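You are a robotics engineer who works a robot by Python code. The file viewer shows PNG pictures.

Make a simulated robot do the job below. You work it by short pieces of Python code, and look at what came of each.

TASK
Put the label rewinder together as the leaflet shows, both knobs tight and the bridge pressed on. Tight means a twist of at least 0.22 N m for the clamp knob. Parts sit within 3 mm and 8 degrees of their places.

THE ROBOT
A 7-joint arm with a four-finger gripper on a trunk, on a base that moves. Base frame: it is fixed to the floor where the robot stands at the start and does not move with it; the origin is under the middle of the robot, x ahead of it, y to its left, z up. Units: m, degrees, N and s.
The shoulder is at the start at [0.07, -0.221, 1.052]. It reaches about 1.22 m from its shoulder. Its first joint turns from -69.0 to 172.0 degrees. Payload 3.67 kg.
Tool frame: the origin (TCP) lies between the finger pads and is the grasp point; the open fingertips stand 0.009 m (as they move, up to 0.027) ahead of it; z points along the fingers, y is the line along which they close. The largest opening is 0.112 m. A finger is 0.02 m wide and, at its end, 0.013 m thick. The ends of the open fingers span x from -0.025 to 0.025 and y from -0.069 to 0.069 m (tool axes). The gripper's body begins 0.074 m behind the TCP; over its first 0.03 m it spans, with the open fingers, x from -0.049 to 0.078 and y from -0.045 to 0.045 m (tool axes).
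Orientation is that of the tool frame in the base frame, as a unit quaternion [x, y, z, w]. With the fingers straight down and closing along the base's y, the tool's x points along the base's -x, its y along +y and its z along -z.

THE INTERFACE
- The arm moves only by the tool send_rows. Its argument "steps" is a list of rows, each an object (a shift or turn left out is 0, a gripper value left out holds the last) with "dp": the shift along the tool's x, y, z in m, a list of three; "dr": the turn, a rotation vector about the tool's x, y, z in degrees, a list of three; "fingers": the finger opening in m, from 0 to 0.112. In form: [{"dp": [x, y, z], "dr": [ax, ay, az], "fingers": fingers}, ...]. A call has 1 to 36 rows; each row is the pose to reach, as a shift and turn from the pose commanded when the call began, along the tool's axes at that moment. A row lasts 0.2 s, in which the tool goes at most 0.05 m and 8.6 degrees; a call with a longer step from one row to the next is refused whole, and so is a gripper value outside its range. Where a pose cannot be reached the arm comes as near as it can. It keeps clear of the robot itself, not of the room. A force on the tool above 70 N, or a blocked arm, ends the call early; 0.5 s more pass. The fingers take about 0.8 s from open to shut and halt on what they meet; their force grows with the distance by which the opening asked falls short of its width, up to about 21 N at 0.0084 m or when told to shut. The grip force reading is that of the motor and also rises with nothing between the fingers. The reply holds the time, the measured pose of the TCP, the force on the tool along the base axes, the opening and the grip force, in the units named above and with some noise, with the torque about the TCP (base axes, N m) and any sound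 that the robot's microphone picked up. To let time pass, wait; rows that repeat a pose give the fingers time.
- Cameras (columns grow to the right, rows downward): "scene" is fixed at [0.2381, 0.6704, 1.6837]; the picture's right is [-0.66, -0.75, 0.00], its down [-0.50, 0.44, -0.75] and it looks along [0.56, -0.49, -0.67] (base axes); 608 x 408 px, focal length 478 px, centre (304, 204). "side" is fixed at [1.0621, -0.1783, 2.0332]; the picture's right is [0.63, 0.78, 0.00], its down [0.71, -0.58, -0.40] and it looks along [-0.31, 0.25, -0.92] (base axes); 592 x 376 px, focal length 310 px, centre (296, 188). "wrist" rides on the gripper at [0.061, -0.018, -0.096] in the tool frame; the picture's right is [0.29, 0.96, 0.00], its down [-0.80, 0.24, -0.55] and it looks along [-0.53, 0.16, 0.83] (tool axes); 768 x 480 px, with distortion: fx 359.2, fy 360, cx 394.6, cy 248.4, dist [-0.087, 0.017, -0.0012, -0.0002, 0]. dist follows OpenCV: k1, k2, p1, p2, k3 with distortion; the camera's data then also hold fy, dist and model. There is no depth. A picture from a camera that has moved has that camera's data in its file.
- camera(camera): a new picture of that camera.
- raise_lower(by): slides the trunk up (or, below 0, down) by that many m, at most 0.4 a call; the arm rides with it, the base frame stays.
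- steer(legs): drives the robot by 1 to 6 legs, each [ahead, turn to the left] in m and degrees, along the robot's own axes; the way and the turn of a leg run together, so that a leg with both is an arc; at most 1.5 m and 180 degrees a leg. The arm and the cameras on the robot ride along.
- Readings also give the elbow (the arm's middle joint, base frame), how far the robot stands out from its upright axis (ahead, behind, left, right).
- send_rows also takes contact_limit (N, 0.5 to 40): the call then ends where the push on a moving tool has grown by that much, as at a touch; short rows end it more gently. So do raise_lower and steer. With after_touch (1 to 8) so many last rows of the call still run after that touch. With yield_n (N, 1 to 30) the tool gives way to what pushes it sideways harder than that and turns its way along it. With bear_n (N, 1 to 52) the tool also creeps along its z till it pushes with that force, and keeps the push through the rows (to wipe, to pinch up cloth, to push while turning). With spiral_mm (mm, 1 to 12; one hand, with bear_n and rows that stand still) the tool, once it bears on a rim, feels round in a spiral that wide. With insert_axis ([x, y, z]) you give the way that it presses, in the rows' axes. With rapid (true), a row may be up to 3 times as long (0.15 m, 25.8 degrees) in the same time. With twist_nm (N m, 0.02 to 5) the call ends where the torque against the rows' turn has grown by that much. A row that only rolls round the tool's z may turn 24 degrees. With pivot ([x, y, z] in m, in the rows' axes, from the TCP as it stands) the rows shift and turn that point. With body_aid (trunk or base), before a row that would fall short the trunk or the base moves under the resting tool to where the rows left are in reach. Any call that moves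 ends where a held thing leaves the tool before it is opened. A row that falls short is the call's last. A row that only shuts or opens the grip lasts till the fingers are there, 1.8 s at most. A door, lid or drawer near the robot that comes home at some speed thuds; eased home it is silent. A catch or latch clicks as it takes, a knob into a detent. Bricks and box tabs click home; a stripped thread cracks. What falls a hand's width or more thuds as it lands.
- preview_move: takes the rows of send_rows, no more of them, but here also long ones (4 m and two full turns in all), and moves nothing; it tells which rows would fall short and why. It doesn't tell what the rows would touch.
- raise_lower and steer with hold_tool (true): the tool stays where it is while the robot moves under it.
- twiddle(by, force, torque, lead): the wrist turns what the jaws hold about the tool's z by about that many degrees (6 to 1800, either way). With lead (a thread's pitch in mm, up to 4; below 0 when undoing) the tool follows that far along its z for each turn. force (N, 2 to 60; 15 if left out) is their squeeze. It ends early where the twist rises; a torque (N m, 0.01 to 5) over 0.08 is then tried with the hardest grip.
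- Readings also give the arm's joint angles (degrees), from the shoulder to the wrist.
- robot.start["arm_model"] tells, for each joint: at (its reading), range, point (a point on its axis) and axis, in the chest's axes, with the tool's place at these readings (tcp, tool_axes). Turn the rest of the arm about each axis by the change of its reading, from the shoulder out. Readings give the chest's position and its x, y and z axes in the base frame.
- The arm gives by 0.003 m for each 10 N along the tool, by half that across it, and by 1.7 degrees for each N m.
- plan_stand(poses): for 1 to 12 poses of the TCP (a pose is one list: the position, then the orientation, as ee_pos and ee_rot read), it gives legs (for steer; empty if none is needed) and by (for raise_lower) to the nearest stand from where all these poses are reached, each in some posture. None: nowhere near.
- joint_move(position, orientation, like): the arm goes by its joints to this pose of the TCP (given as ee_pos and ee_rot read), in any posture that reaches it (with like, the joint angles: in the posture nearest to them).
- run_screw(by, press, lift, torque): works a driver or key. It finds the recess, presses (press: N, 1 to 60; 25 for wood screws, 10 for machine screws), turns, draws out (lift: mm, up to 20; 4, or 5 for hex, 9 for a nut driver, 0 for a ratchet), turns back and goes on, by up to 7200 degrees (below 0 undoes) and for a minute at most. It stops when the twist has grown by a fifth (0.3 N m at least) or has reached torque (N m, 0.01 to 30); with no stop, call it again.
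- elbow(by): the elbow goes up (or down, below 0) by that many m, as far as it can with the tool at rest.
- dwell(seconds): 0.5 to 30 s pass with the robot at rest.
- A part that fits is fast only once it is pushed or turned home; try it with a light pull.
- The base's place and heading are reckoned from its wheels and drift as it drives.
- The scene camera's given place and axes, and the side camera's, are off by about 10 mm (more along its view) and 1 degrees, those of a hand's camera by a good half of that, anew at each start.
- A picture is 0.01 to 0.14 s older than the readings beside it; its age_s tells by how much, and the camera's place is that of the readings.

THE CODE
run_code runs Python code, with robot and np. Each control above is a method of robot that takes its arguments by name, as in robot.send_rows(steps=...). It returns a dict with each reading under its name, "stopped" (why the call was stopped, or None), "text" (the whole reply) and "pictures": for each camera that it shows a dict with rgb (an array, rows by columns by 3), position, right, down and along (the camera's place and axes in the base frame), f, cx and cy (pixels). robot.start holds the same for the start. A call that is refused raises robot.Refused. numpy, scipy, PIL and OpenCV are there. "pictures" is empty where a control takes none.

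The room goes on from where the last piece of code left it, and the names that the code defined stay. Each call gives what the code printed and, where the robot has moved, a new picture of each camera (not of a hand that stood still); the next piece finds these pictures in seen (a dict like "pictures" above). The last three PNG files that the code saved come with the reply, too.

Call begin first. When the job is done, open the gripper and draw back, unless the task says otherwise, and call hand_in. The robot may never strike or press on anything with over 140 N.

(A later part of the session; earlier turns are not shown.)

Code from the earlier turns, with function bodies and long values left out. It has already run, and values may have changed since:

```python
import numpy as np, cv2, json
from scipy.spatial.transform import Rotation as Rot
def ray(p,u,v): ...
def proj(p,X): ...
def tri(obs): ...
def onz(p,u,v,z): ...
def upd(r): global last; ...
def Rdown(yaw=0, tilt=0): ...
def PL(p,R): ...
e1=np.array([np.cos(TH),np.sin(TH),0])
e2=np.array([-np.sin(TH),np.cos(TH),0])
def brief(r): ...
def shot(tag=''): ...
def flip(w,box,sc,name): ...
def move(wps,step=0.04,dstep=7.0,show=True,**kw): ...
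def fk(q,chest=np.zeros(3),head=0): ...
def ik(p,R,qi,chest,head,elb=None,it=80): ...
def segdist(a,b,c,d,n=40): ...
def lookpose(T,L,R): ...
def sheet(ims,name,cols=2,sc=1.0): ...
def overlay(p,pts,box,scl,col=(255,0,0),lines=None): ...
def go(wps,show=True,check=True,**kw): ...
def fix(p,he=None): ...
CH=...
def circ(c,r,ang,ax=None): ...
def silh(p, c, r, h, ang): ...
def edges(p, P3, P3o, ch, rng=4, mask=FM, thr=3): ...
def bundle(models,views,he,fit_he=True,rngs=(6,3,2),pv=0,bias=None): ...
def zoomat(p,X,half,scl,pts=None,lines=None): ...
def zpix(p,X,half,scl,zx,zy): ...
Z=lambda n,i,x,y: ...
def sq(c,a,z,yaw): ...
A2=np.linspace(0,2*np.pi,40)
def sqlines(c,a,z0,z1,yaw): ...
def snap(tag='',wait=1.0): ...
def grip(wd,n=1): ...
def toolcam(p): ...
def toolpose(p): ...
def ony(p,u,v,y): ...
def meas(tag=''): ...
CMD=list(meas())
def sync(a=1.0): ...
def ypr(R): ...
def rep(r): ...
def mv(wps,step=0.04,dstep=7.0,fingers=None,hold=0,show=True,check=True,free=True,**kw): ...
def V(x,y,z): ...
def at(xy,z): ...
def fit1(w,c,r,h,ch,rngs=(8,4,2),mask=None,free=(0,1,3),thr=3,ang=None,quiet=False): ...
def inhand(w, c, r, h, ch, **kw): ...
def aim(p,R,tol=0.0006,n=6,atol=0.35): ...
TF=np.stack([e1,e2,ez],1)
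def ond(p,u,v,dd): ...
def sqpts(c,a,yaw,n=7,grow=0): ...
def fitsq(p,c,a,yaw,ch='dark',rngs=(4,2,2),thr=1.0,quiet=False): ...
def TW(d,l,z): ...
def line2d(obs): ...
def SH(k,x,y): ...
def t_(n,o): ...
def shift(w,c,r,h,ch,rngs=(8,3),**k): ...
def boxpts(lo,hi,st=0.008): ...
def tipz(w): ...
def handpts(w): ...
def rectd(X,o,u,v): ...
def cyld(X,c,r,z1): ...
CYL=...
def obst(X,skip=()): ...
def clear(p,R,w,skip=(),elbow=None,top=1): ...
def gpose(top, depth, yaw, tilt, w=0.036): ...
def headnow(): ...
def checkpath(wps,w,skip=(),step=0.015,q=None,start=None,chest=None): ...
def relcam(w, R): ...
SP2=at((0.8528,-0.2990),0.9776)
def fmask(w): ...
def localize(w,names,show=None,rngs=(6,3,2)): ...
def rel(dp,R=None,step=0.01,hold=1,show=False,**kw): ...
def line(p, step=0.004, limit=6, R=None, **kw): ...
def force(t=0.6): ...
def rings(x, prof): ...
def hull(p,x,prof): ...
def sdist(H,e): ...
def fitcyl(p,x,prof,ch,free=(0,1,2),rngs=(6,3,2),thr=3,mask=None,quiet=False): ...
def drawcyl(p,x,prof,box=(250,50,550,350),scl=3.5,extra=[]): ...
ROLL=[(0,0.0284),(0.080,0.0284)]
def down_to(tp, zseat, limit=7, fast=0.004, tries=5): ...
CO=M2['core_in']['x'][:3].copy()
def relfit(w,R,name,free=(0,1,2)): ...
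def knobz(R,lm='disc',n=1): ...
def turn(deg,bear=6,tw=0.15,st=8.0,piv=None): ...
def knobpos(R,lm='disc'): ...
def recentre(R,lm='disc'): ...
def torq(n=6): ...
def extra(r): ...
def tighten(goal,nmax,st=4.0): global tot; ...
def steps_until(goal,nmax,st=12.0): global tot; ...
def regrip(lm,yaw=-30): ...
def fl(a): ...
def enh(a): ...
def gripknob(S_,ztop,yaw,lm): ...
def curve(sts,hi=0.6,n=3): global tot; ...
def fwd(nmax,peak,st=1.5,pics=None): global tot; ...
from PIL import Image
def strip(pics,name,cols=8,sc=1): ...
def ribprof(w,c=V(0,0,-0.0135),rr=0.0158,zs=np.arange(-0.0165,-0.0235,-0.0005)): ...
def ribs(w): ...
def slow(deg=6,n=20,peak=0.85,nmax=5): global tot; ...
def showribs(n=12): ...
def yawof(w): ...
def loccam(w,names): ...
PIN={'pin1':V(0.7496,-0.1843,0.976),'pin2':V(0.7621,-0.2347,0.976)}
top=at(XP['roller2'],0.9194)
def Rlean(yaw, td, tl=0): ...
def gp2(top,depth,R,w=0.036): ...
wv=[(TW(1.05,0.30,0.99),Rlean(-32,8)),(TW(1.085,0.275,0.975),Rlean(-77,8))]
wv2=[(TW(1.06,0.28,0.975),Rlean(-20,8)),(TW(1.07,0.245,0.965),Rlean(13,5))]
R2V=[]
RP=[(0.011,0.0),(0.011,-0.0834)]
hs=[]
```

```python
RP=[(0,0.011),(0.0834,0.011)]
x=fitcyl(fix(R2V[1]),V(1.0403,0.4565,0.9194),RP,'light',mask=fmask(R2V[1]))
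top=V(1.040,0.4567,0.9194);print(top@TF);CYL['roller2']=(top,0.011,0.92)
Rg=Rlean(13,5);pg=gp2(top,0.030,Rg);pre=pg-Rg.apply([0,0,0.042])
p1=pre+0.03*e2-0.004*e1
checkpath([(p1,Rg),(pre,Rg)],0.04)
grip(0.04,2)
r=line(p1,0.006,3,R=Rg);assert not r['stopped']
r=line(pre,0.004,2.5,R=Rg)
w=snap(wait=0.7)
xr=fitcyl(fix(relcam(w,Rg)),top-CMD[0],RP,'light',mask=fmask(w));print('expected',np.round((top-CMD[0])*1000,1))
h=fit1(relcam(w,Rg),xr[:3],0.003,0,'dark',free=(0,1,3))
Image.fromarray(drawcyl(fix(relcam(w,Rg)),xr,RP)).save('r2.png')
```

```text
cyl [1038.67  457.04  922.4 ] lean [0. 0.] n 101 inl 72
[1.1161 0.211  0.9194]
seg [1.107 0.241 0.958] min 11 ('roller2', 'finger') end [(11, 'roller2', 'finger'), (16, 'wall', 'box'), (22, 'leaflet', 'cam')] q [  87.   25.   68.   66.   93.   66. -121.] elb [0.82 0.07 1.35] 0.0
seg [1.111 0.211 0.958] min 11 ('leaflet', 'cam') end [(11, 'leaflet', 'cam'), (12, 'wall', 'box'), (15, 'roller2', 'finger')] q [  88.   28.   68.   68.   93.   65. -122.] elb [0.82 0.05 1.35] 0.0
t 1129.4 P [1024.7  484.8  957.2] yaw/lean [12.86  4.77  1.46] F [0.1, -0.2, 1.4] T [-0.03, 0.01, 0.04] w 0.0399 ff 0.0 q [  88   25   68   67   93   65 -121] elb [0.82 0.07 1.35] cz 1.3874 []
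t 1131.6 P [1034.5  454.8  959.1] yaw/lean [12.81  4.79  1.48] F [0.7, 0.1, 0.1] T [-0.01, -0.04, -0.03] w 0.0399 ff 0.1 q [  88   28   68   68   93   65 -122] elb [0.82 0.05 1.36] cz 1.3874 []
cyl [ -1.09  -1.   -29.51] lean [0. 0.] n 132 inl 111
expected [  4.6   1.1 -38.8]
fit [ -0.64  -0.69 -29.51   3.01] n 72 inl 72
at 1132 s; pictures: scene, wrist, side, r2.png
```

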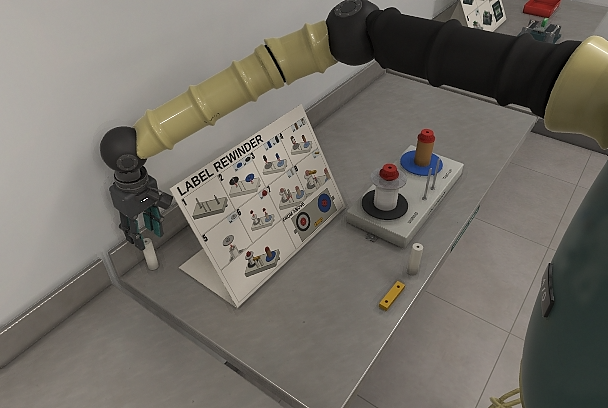

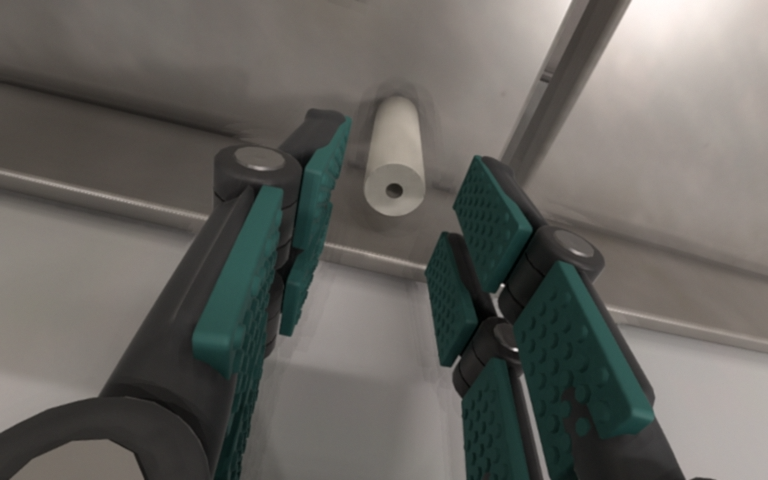

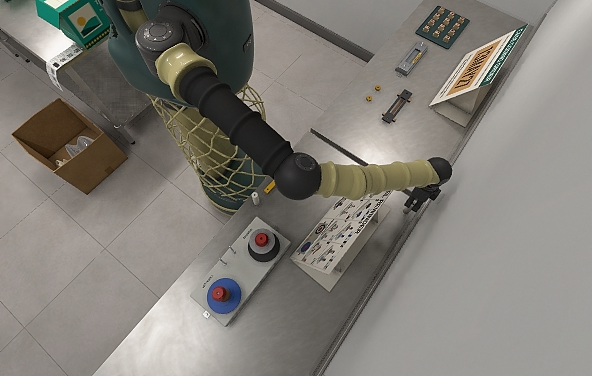

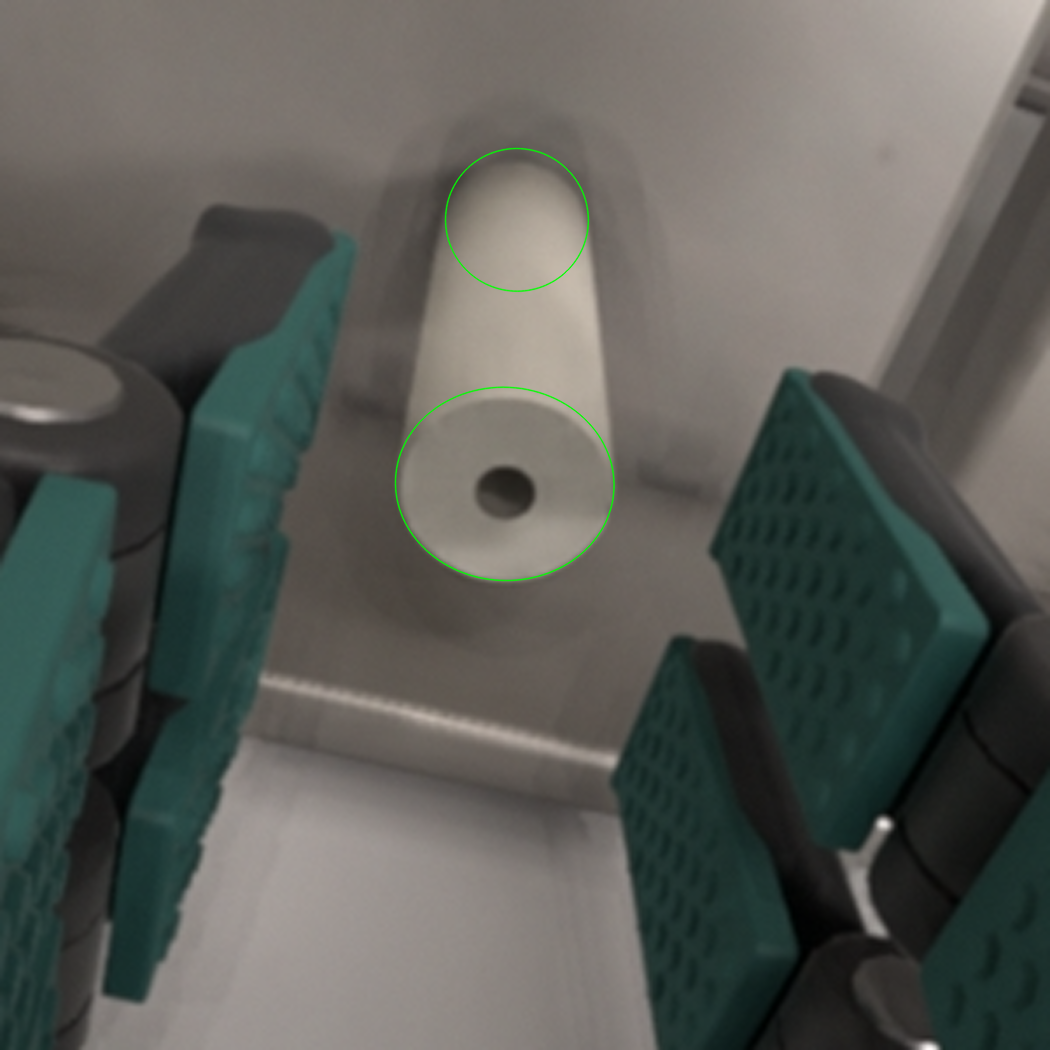

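```python
for rr in(0.0115,0.012):
  for hh in(0.080,0.0834):
    RP=[(0,rr),(hh,rr)]
    xr=fitcyl(fix(relcam(w,Rg)),top-CMD[0],RP,'light',mask=fmask(w))
    x=fitcyl(fix(R2V[1]),top,RP,'light',mask=fmask(R2V[1]))
t_=fit1(relcam(w,Rg),top-CMD[0],0.0118,0,'light',free=(0,1,3),mask=fmask(w))
h=fit1(relcam(w,Rg),top-CMD[0],0.003,0,'dark',free=(0,1,3))
print(np.round((top-CMD[0])*1000,1),np.round((meas()[0]-CMD[0])*1000,1))
```

```text
cyl [  1.83   0.5  -35.19] lean [0. 0.] n 151 inl 126
cyl [1037.46  459.71  924.64] lean [0. 0.] n 125 inl 116
cyl [  2.72   1.06 -36.7 ] lean [0. 0.] n 150 inl 93
cyl [1037.01  460.26  925.27] lean [0. 0.] n 114 inl 102
cyl [  3.59   1.36 -39.04] lean [0. 0.] n 151 inl 126
cyl [1040.14  456.5   920.03] lean [0. 0.] n 127 inl 104
cyl [  4.36   1.78 -40.26] lean [0. 0.] n 151 inl 128
cyl [1040.98  455.48  918.86] lean [0. 0.] n 125 inl 116
fit [  3.65   1.62 -38.79  11.75] n 47 inl 44
fit [  4.03   1.7  -38.79   3.26] n 72 inl 72
[  4.6   1.1 -38.8] [-1.  -0.9  1. ]
at 1132 s; pictures: none, as the robot has not moved
```

```python
RP=[(0,0.0119),(0.082,0.0119)]
pg2=pg+V(-0.0005,0.0005,0)
checkpath([(pg2,Rg)],0.04,skip=('roller2',))
r=line(pg2,0.004,2.5,R=Rg);assert not r['stopped']
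w=snap(wait=0.7)
xr=fitcyl(fix(relcam(w,Rg)),top-CMD[0],RP,'light',mask=fmask(w));print('expected',np.round((top-pg)*1000,1))
h=fit1(relcam(w,Rg),xr[:3],0.00325,0,'dark',free=(0,1,3))
Image.fromarray(drawcyl(fix(relcam(w,Rg)),xr,RP)).save('r2.png')
```

```text
seg [1.115 0.212 0.916] min 8 ('wall', 'box') end [(8, 'wall', 'box'), (13, 'lip', 'finger'), (25, 'leaflet', 'forearm')] q [  85.   26.   67.   64.   92.   63. -124.] elb [0.82 0.06 1.33] 0.0
t 1135.0 P [1037.9  457.7  916.8] yaw/lean [12.97  4.88  1.37] F [0.2, -1.1, -0.7] T [-0.02, 0.0, -0.03] w 0.0399 ff 0.1 q [  85   26   67   65   92   62 -123] elb [0.82 0.06 1.33] cz 1.3874 []
cyl [ 1.   -0.28  3.69] lean [0. 0.] n 161 inl 138
expected [1.  0.2 3. ]
fit [1.4  0.18 3.69 3.26] n 72 inl 72
at 1136 s; pictures: scene, wrist, side, r2.png
```

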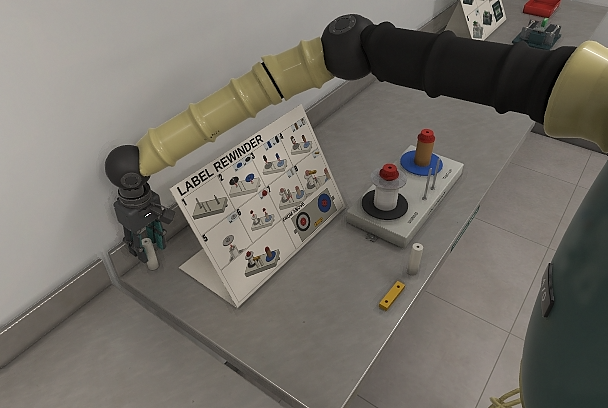

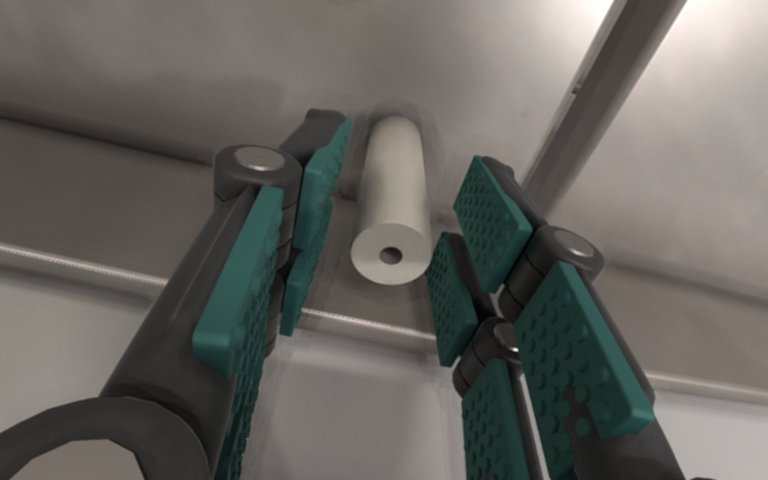

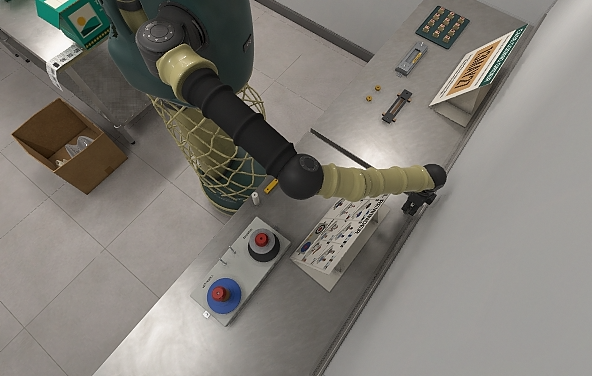

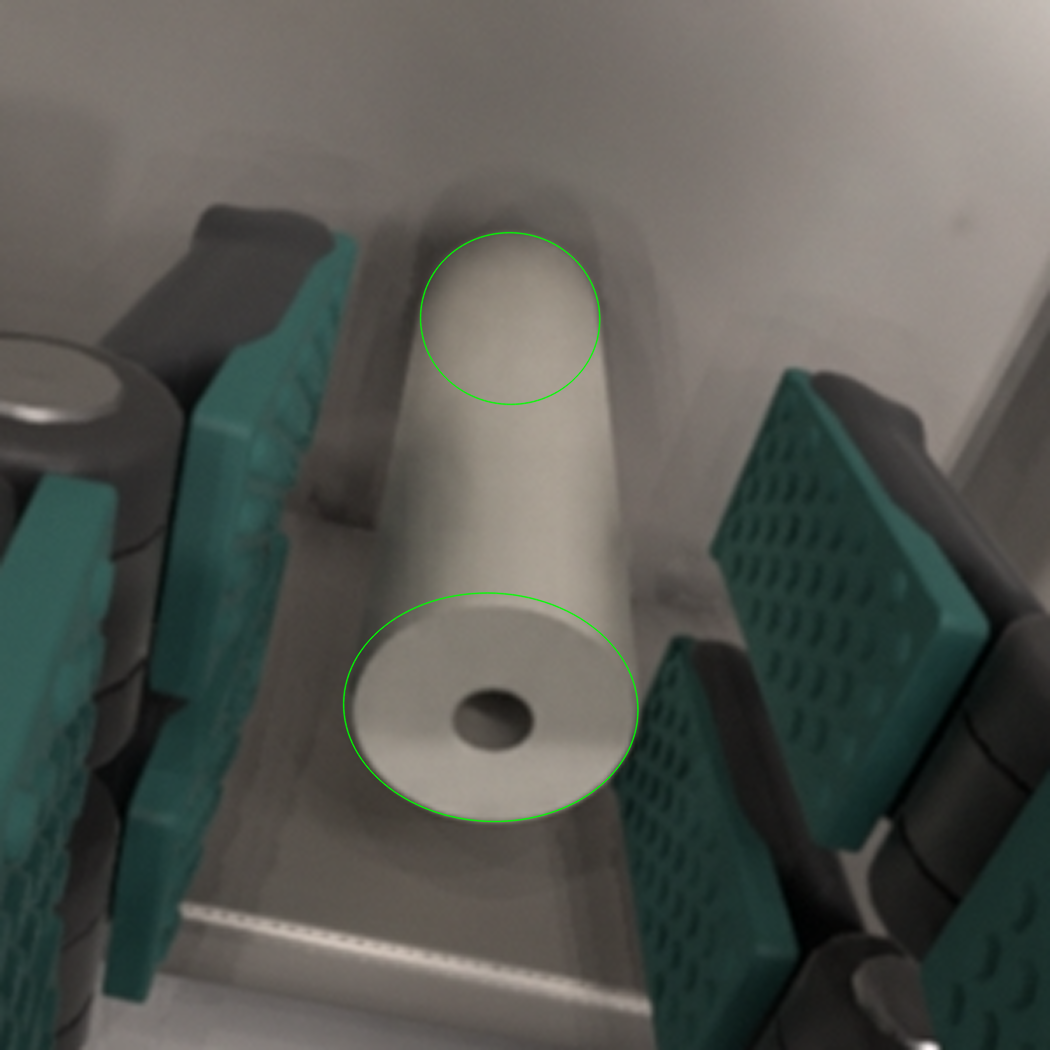

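```python
r=upd(robot.send_rows(steps=[{'fingers':f} for f in(0.032,0.027,0.023,0.019)]));rep(r)
r=line(CMD[0]+V(0,0,0.012),0.003,6)
r=grip(0.0,1);rep(r)
w=snap(wait=0.7)
R0=Rdown(0)
xr=fitcyl(fix(relcam(w,R0)),V(0,0,0.0037),RP,'light',mask=fmask(w),free=(0,1,2,3,4))
h=fit1(relcam(w,R0),xr[:3],0.00325,0,'dark',free=(0,1,3))
Image.fromarray(drawcyl(fix(relcam(w,R0)),xr,RP)).save('r2.png')
```

```text
t 1137.6 P [1037.2  456.9  917.1] yaw/lean [12.82  5.33  1.23] F [0.8, -1.5, 2.5] T [-0.09, -0.07, -0.03] w 0.0213 ff 4.5 q [  85   26   67   65   92   63 -122] elb [0.82 0.06 1.33] cz 1.3875 ['mean force: [-0.05, -0.33, 0.47]']
t 1138.8 P [1038.2  457.1  928. ] yaw/lean [12.76  5.19  1.23] F [0.6, -0.5, -1.5] T [0.02, -0.01, 0.01] w 0.0213 ff 4.0 q [  86   27   67   66   92   63 -122] elb [0.82 0.06 1.34] cz 1.3874 []
t 1139.6 P [1038.6  457.1  928.2] yaw/lean [12.76  5.12  1.23] F [0.2, -0.3, -0.2] T [0.01, -0.02, 0.02] w 0.0213 ff 20.0 q [  86   27   67   66   92   63 -123] elb [0.82 0.06 1.34] cz 1.3874 ['mean force: [-0.11, 0.2, -0.67]']
cyl [1.76 0.37 2.43] lean [-0.96  5.16] n 99 inl 87
fit [2.34 0.44 2.43 3.17] n 72 inl 72
at 1140 s; pictures: scene, wrist, side, r2.png
```

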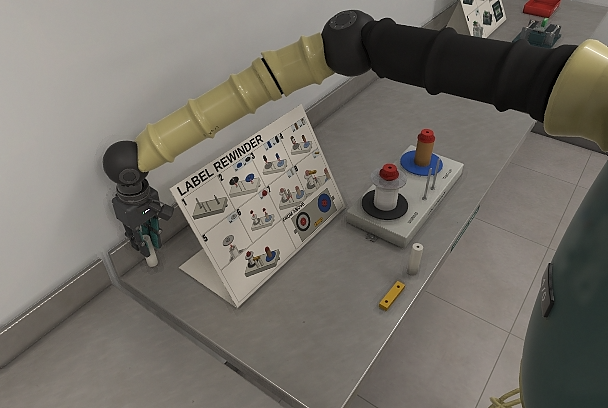

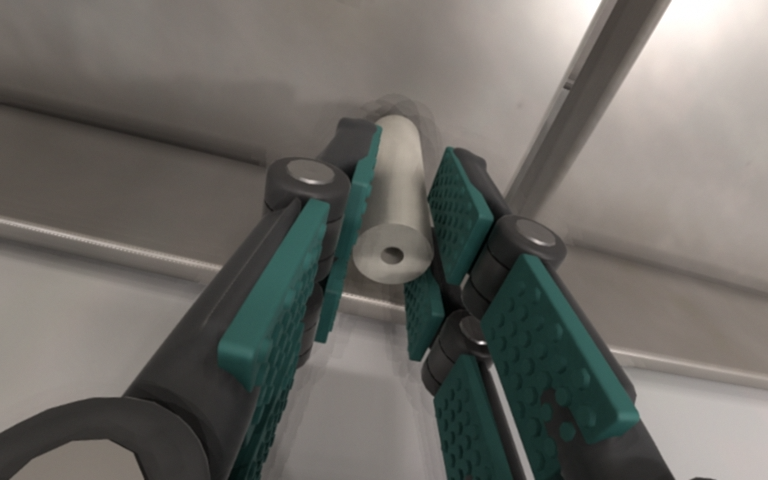

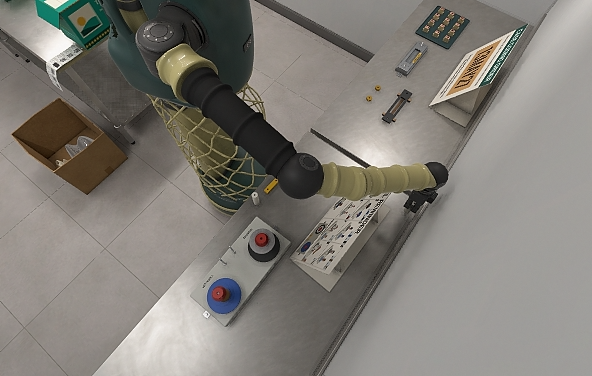

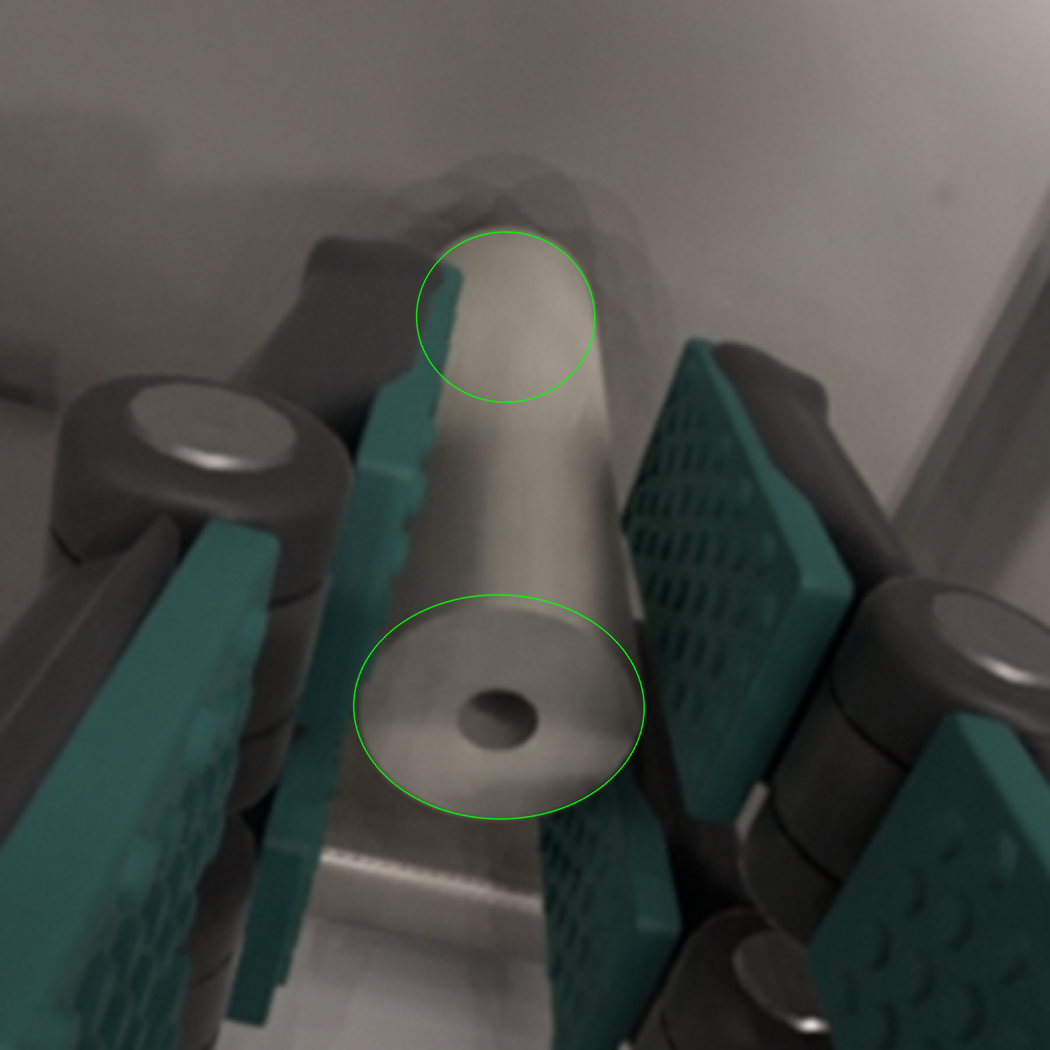

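```python
CYL.pop('roller2')
c=CMD[0]@TF
wo=[(TW(c[0]-0.003,0.26,0.94),Rg),(TW(1.06,0.31,1.0),Rg),(TW(0.82,0.31,1.10),Rg)]
checkpath(wo,0.024)
r=line(wo[0][0],0.005,3);assert not r['stopped']
mv(wo[1:],step=0.02,hold=1)
w=snap(wait=0.7)
xr=fitcyl(fix(relcam(w,R0)),xr,RP,'light',mask=fmask(w),free=(0,1,2,3,4))
Image.fromarray(drawcyl(fix(relcam(w,R0)),xr,RP)).save('r2.png')
```

```text
seg [1.112 0.26  0.94 ] min 9 ('wall', 'box') end [(11, 'wall', 'box'), (16, 'lip', 'finger'), (44, 'leaflet', 'cam')] q [  86.   22.   68.   62.   93.   65. -122.] elb [0.81 0.1  1.34] 0.0
seg [1.06 0.31 1.  ] min 20 ('wall', 'box') end [(63, 'wall', 'box'), (82, 'leaflet', 'body'), (92, 'lip', 'finger')] q [  91.   22.   68.   71.   93.   68. -113.] elb [0.81 0.1  1.38] 0.0
seg [0.82 0.31 1.1 ] min 77 ('wall', 'box') end [(171, 'leaflet', 'finger'), (229, 'gusset', 'finger'), (232, 'table', 'finger')] q [102.  29.  68. 109.  89.  72. -83.] elb [0.82 0.04 1.47] 0.0
t 1143.4 P [1023.7  505.6  939. ] yaw/lean [12.89  5.09  1.21] F [0.1, 0.3, 0.1] T [0.0, 0.01, 0.01] w 0.0213 ff 19.4 q [  86   22   68   63   92   65 -121] elb [0.82 0.09 1.34] cz 1.3857 []
t 1147.7 P [ 727.2  486.3 1100.3] yaw/lean [12.8   5.04  1.23] F [0.4, 0.5, -0.2] T [0.01, 0.03, 0.0] w 0.0213 ff 19.4 q [101  29  69 110  89  73 -83] elb [0.82 0.04 1.46] cz 1.3847 []
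cyl [-0.24 -0.59  4.84] lean [-0.66  4.39] n 79 inl 72
at 1148 s; pictures: scene, wrist, side, r2.png
```

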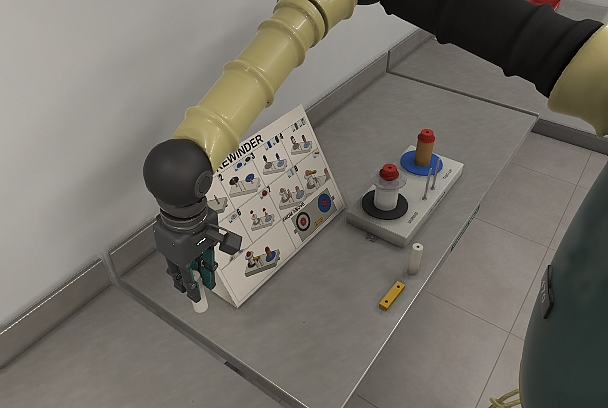

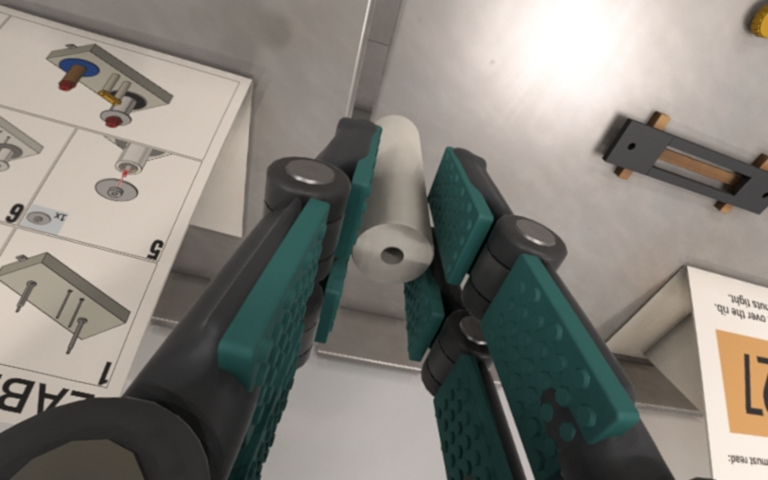

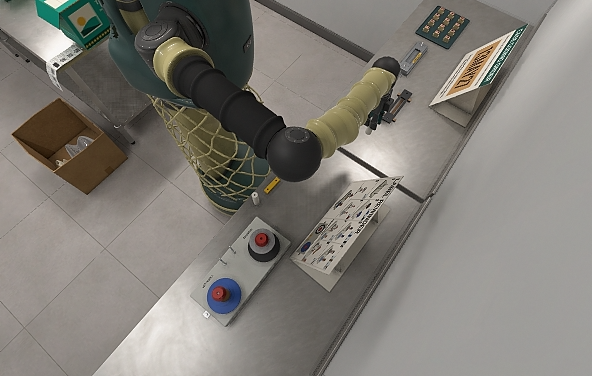

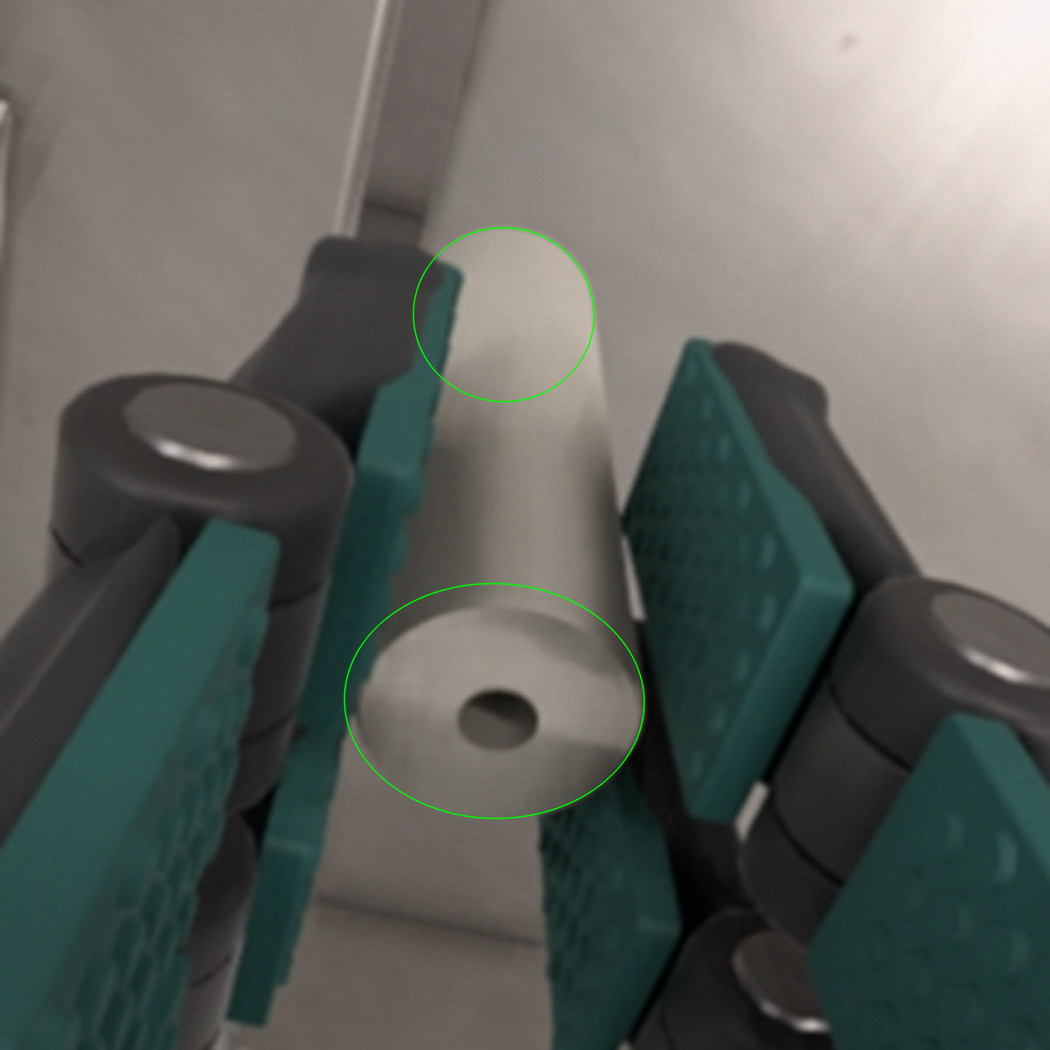

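```python
wo=[(TW(0.79,0.25,1.135),Rg),(TW(0.77,-0.15,1.135),Rg),(at(PIN['pin2'],1.12),Rg)]
checkpath(wo,0.024)
mv(wo,step=0.025,hold=1)
w=snap(wait=0.7)
RP=[(0,0.0113),(0.0007,0.012),(0.0813,0.012),(0.082,0.0113)]
xr=fitcyl(fix(relcam(w,R0)),V(0.0015,0.0002,0.0033,-0.015,0.088) if 0 else np.r_[0.0015,0.0002,0.0033,-0.015,0.088],RP,'light',mask=fmask(w),free=(0,1,3,4))
h=fit1(relcam(w,R0),xr[:3],0.00325,0,'dark',free=(0,1,3))
Image.fromarray(drawcyl(fix(relcam(w,R0)),xr,RP)).save('r2.png')
```

```text
seg [0.79  0.25  1.135] min 172 ('leaflet', 'finger') end [(185, 'leaflet', 'finger'), (217, 'gusset', 'finger'), (267, 'table', 'finger')] q [105.  36.  69. 119.  90.  75. -82.] elb [ 0.82 -0.03  1.49] 0.0
seg [ 0.77  -0.15   1.135] min 125 ('knob1', 'finger') end [(125, 'knob1', 'finger'), (142, 'sp1', 'finger'), (145, 'disc', 'finger')] q [ 114.   89.   62.  134.   83.   84. -118.] elb [ 0.6  -0.43  1.39] 0.0
seg [ 0.69 -0.4   1.12] min 100 ('knob1', 'finger') end [(116, 'pin2', 'finger'), (118, 'pin1', 'finger'), (121, 'knob2', 'finger')] q [ 113.  121.   71.  129.   79.   93. -154.] elb [ 0.35 -0.51  1.28] 0.0
t 1156.0 P [ 762.8 -233.6 1119. ] yaw/lean [12.86  4.87  1.09] F [0.1, 0.3, -1.0] T [-0.02, -0.01, -0.01] w 0.0213 ff 19.8 q [ 113  121   70  129   79   93 -154] elb [ 0.35 -0.51  1.28] cz 1.3874 []
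cyl [ 0.97 -0.03  3.3 ] lean [0.24 0.82] n 33 inl 33
fit [1.75 0.28 3.3  3.14] n 72 inl 72
at 1157 s; pictures: scene, wrist, side, r2.png
```

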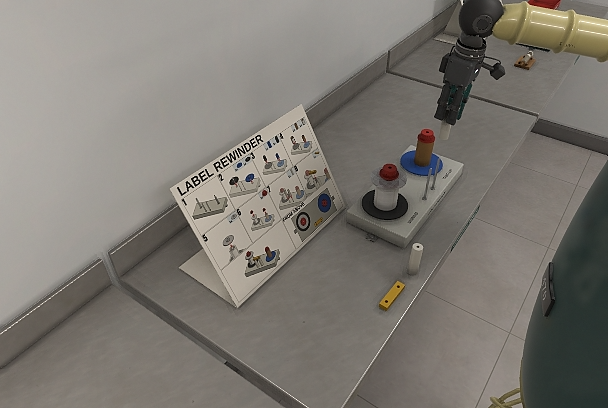

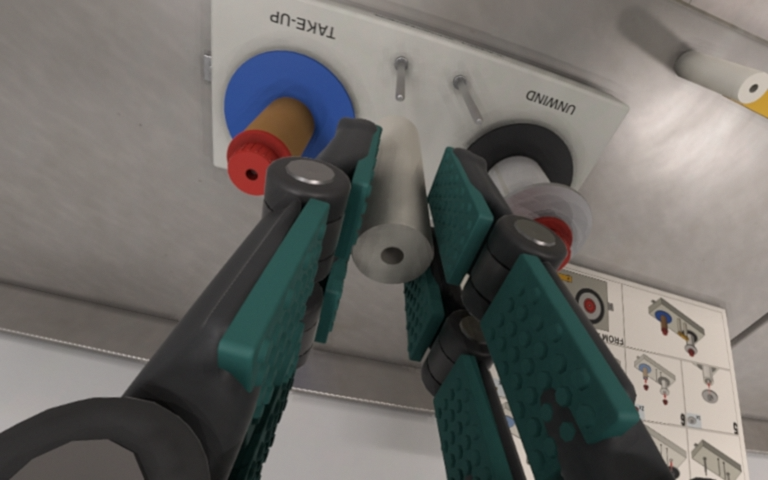

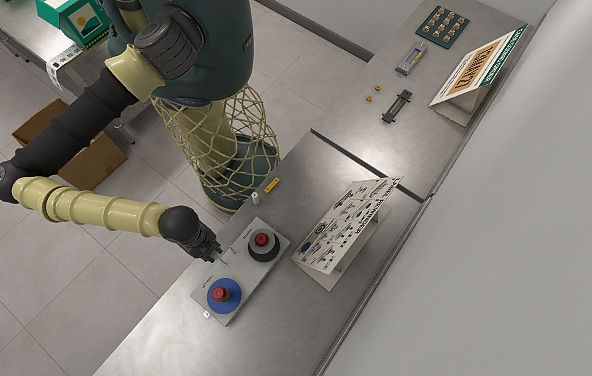

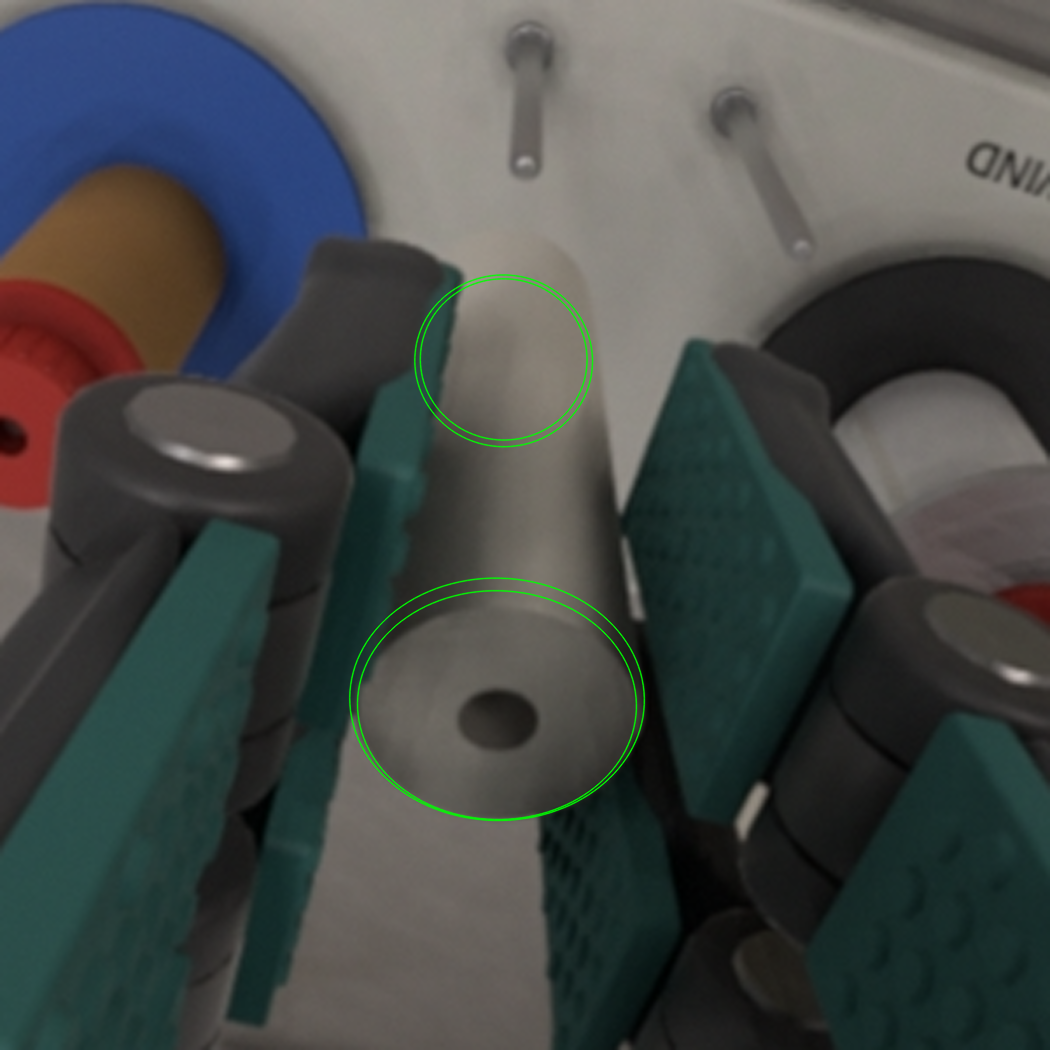

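```python
q=fix(relcam(w,Rg));o,d=ray(q,398,128);t=(0.8834-(1.12+o[2]))/d[2];hit=(o+t*d)[:2]
tgt=np.array(SP2[:2])-0.043*e1[:2]
pv=at(np.r_[tgt-hit,0],1.12);print(pv)
checkpath([(pv,Rg)],0.024)
mv((pv,Rg),step=0.02,hold=1)
w=snap(wait=0.7);WB=w
CH['nblue']=lambda a:a[...,0]
h=fit1(relcam(w,R0),V(0.0017,0.0003,0.0033),0.00325,0,'dark',free=(0,1,3))
xr=fitcyl(fix(relcam(w,R0)),np.r_[h[:3],-0.015,0.088],RP,'nblue',mask=fmask(w),free=(3,4),thr=6)
Image.fromarray(drawcyl(fix(relcam(w,R0)),xr,RP)).save('r2.png')
```

```text
[ 0.7652 -0.3331  1.12  ]
seg [ 0.671 -0.497  1.12 ] min 114 ('knob2', 'finger') end [(117, 'knob2', 'finger'), (131, 'sp2', 'finger'), (136, 'pin2', 'finger')] q [ 112.  126.   74.  122.   79.   94. -167.] elb [ 0.3  -0.51  1.27] 0.0
t 1158.5 P [ 767.  -333.1 1119.8] yaw/lean [13.08  4.93  1.12] F [-0.1, -0.4, 0.0] T [0.04, -0.01, 0.0] w 0.0213 ff 20.0 q [ 112  126   74  122   79   94 -167] elb [ 0.3  -0.51  1.28] cz 1.3889 []
fit [1.76 0.28 3.3  3.15] n 72 inl 72
cyl [1.76 0.28 3.3 ] lean [-1.3   5.75] n 73 inl 66
at 1159 s; pictures: scene, wrist, side, r2.png
```

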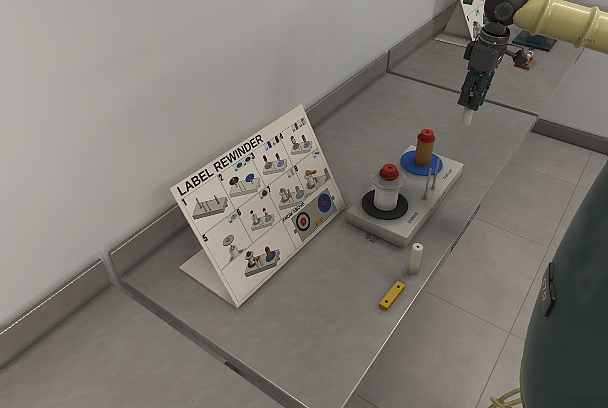

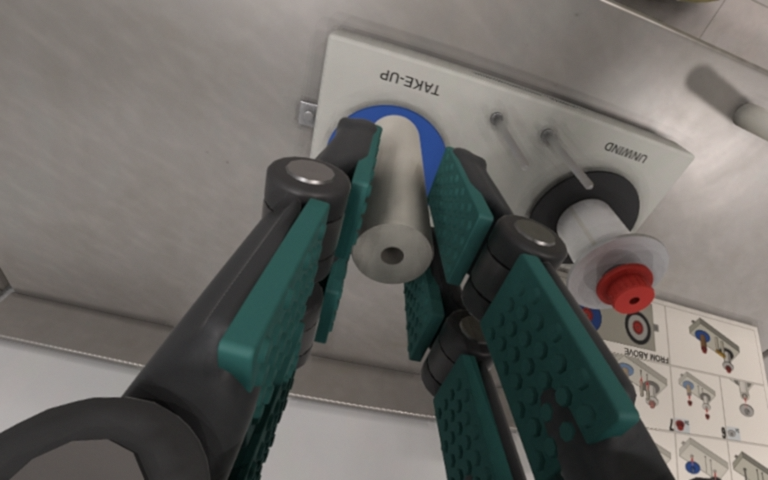

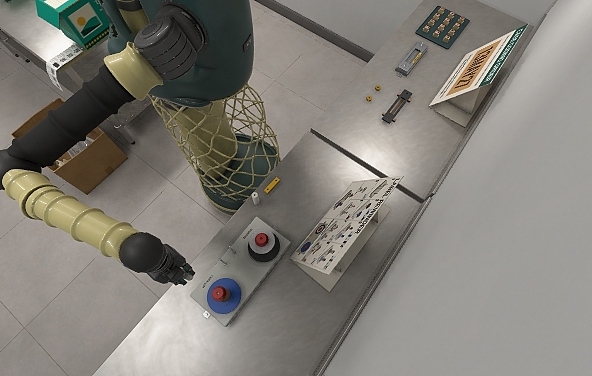

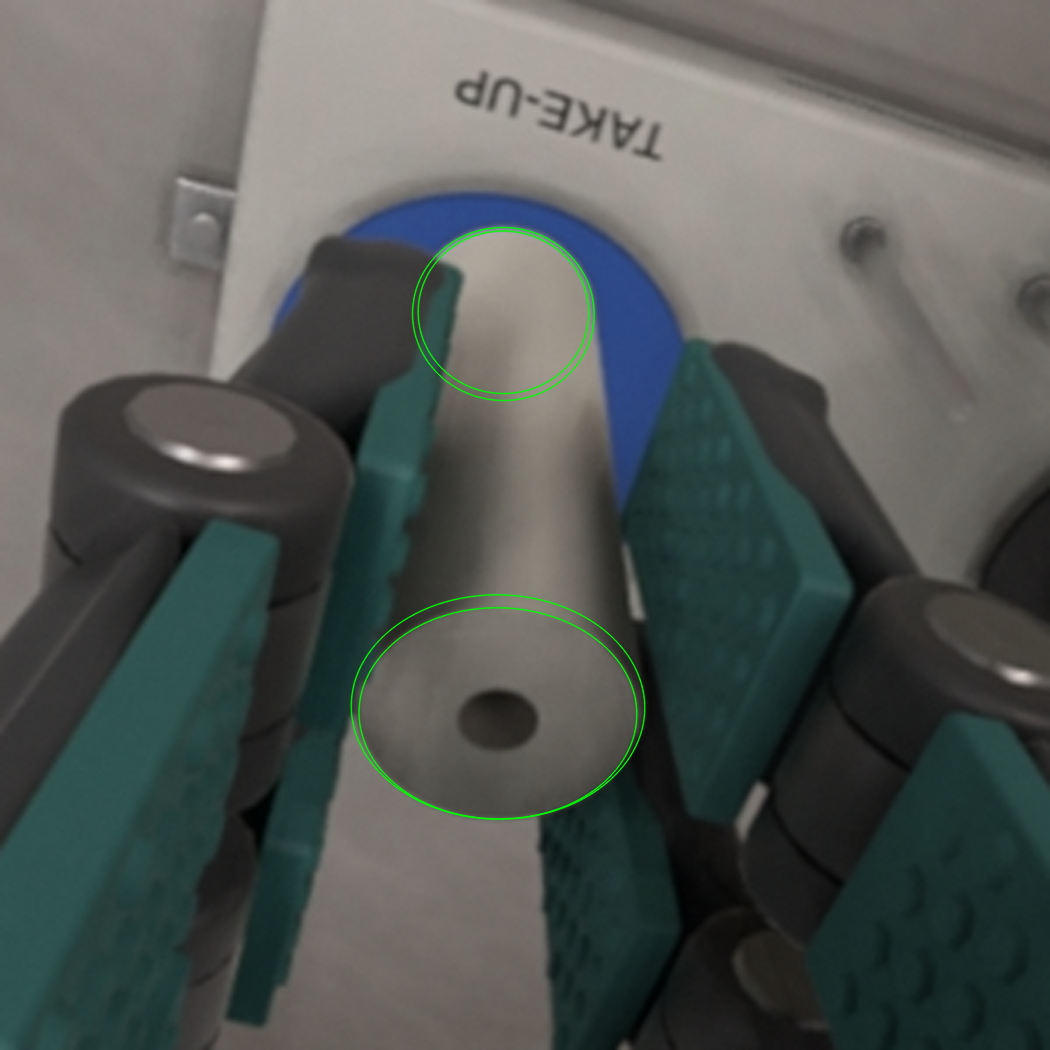

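```python
HR=0.0827
RP=[(0,0.0113),(0.0007,0.012),(HR-0.0007,0.012),(HR,0.0113)]
xr=fitcyl(fix(relcam(WB,R0)),xr,RP,'nblue',mask=fmask(WB),free=(3,4),thr=6)
def upright(xr,yaw):
    Lm=Rot.from_rotvec([xr[3],xr[4],0]);Q=Rot.from_euler('z',yaw,degrees=True)*Lm.inv()
    return Q*R0,Q.apply(xr[:3])+V(0,0,-HR)
Ru,ft=upright(xr,13);print(ypr(Ru),ft)
tp=PIN['pin2']-ft
checkpath([(tp+V(0,0,0.06),Ru),(tp+V(0,0,0.03),Ru),(tp+V(0,0,-0.098),Ru)],0.024,skip=('pin2',))
mv([(tp+V(0,0,0.06),Ru),(tp+V(0,0,0.035),Ru)],step=0.015,hold=1)
sync(0.6);mv((tp+V(0,0,0.035),Ru),hold=1,check=False,free=False)
w=snap(wait=0.7)
def pinview(w,R,ft,name='pin.png',gap=0.035,box=(340,20,460,170),scl=7):
    q=fix(relcam(w,R));L=[ft+V(0,0,z) for z in(-gap,-gap-0.098)]
    im=overlay(q,L,box,scl,lines=[circ(ft,0.012,A2),circ(L[0],0.003,A2),circ(L[1],0.006,A2)])
    Image.fromarray(np.hstack([im,overlay(q,None,box,scl)])).save(name)
pinview(w,Ru,ft)
```

```text
cyl [1.76 0.28 3.3 ] lean [-1.23  5.59] n 72 inl 65
[12.94  5.16  2.45] [ 0.0013  0.0005 -0.0792]
seg [ 0.688 -0.4    1.115] min 112 ('knob2', 'finger') end [(114, 'pin1', 'finger'), (117, 'knob2', 'finger'), (131, 'sp2', 'finger')] q [ 113.  121.   70.  129.   79.   92. -155.] elb [ 0.35 -0.51  1.28] 0.0
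seg [ 0.688 -0.4    1.085] min 85 ('pin1', 'finger') end [(85, 'pin1', 'finger'), (91, 'knob2', 'finger'), (107, 'sp2', 'finger')] q [ 113.  122.   66.  128.   77.   88. -155.] elb [ 0.34 -0.51  1.28] 0.0
seg [ 0.688 -0.4    0.957] min 16 ('pin1', 'link') end [(16, 'pin1', 'link'), (48, 'knob2', 'link'), (51, 'fl2', 'finger')] q [ 112.  120.   50.  123.   68.   74. -154.] elb [ 0.35 -0.51  1.28] 0.0
t 1161.9 P [ 761.2 -235.1 1091.4] yaw/lean [13.09  5.15  2.42] F [-0.6, 0.9, -0.3] T [0.01, 0.01, 0.0] w 0.0213 ff 19.3 q [ 112  122   67  128   78   89 -155] elb [ 0.34 -0.51  1.28] cz 1.3872 []
t 1162.4 P [ 761.2 -234.8 1091. ] yaw/lean [13.14  5.14  2.57] F [0.0, 0.1, 0.4] T [0.01, -0.02, 0.02] w 0.0213 ff 19.5 q [ 112  122   67  128   78   89 -155] elb [ 0.34 -0.51  1.28] cz 1.3872 []
at 1163 s; pictures: scene, wrist, side, pin.png
```

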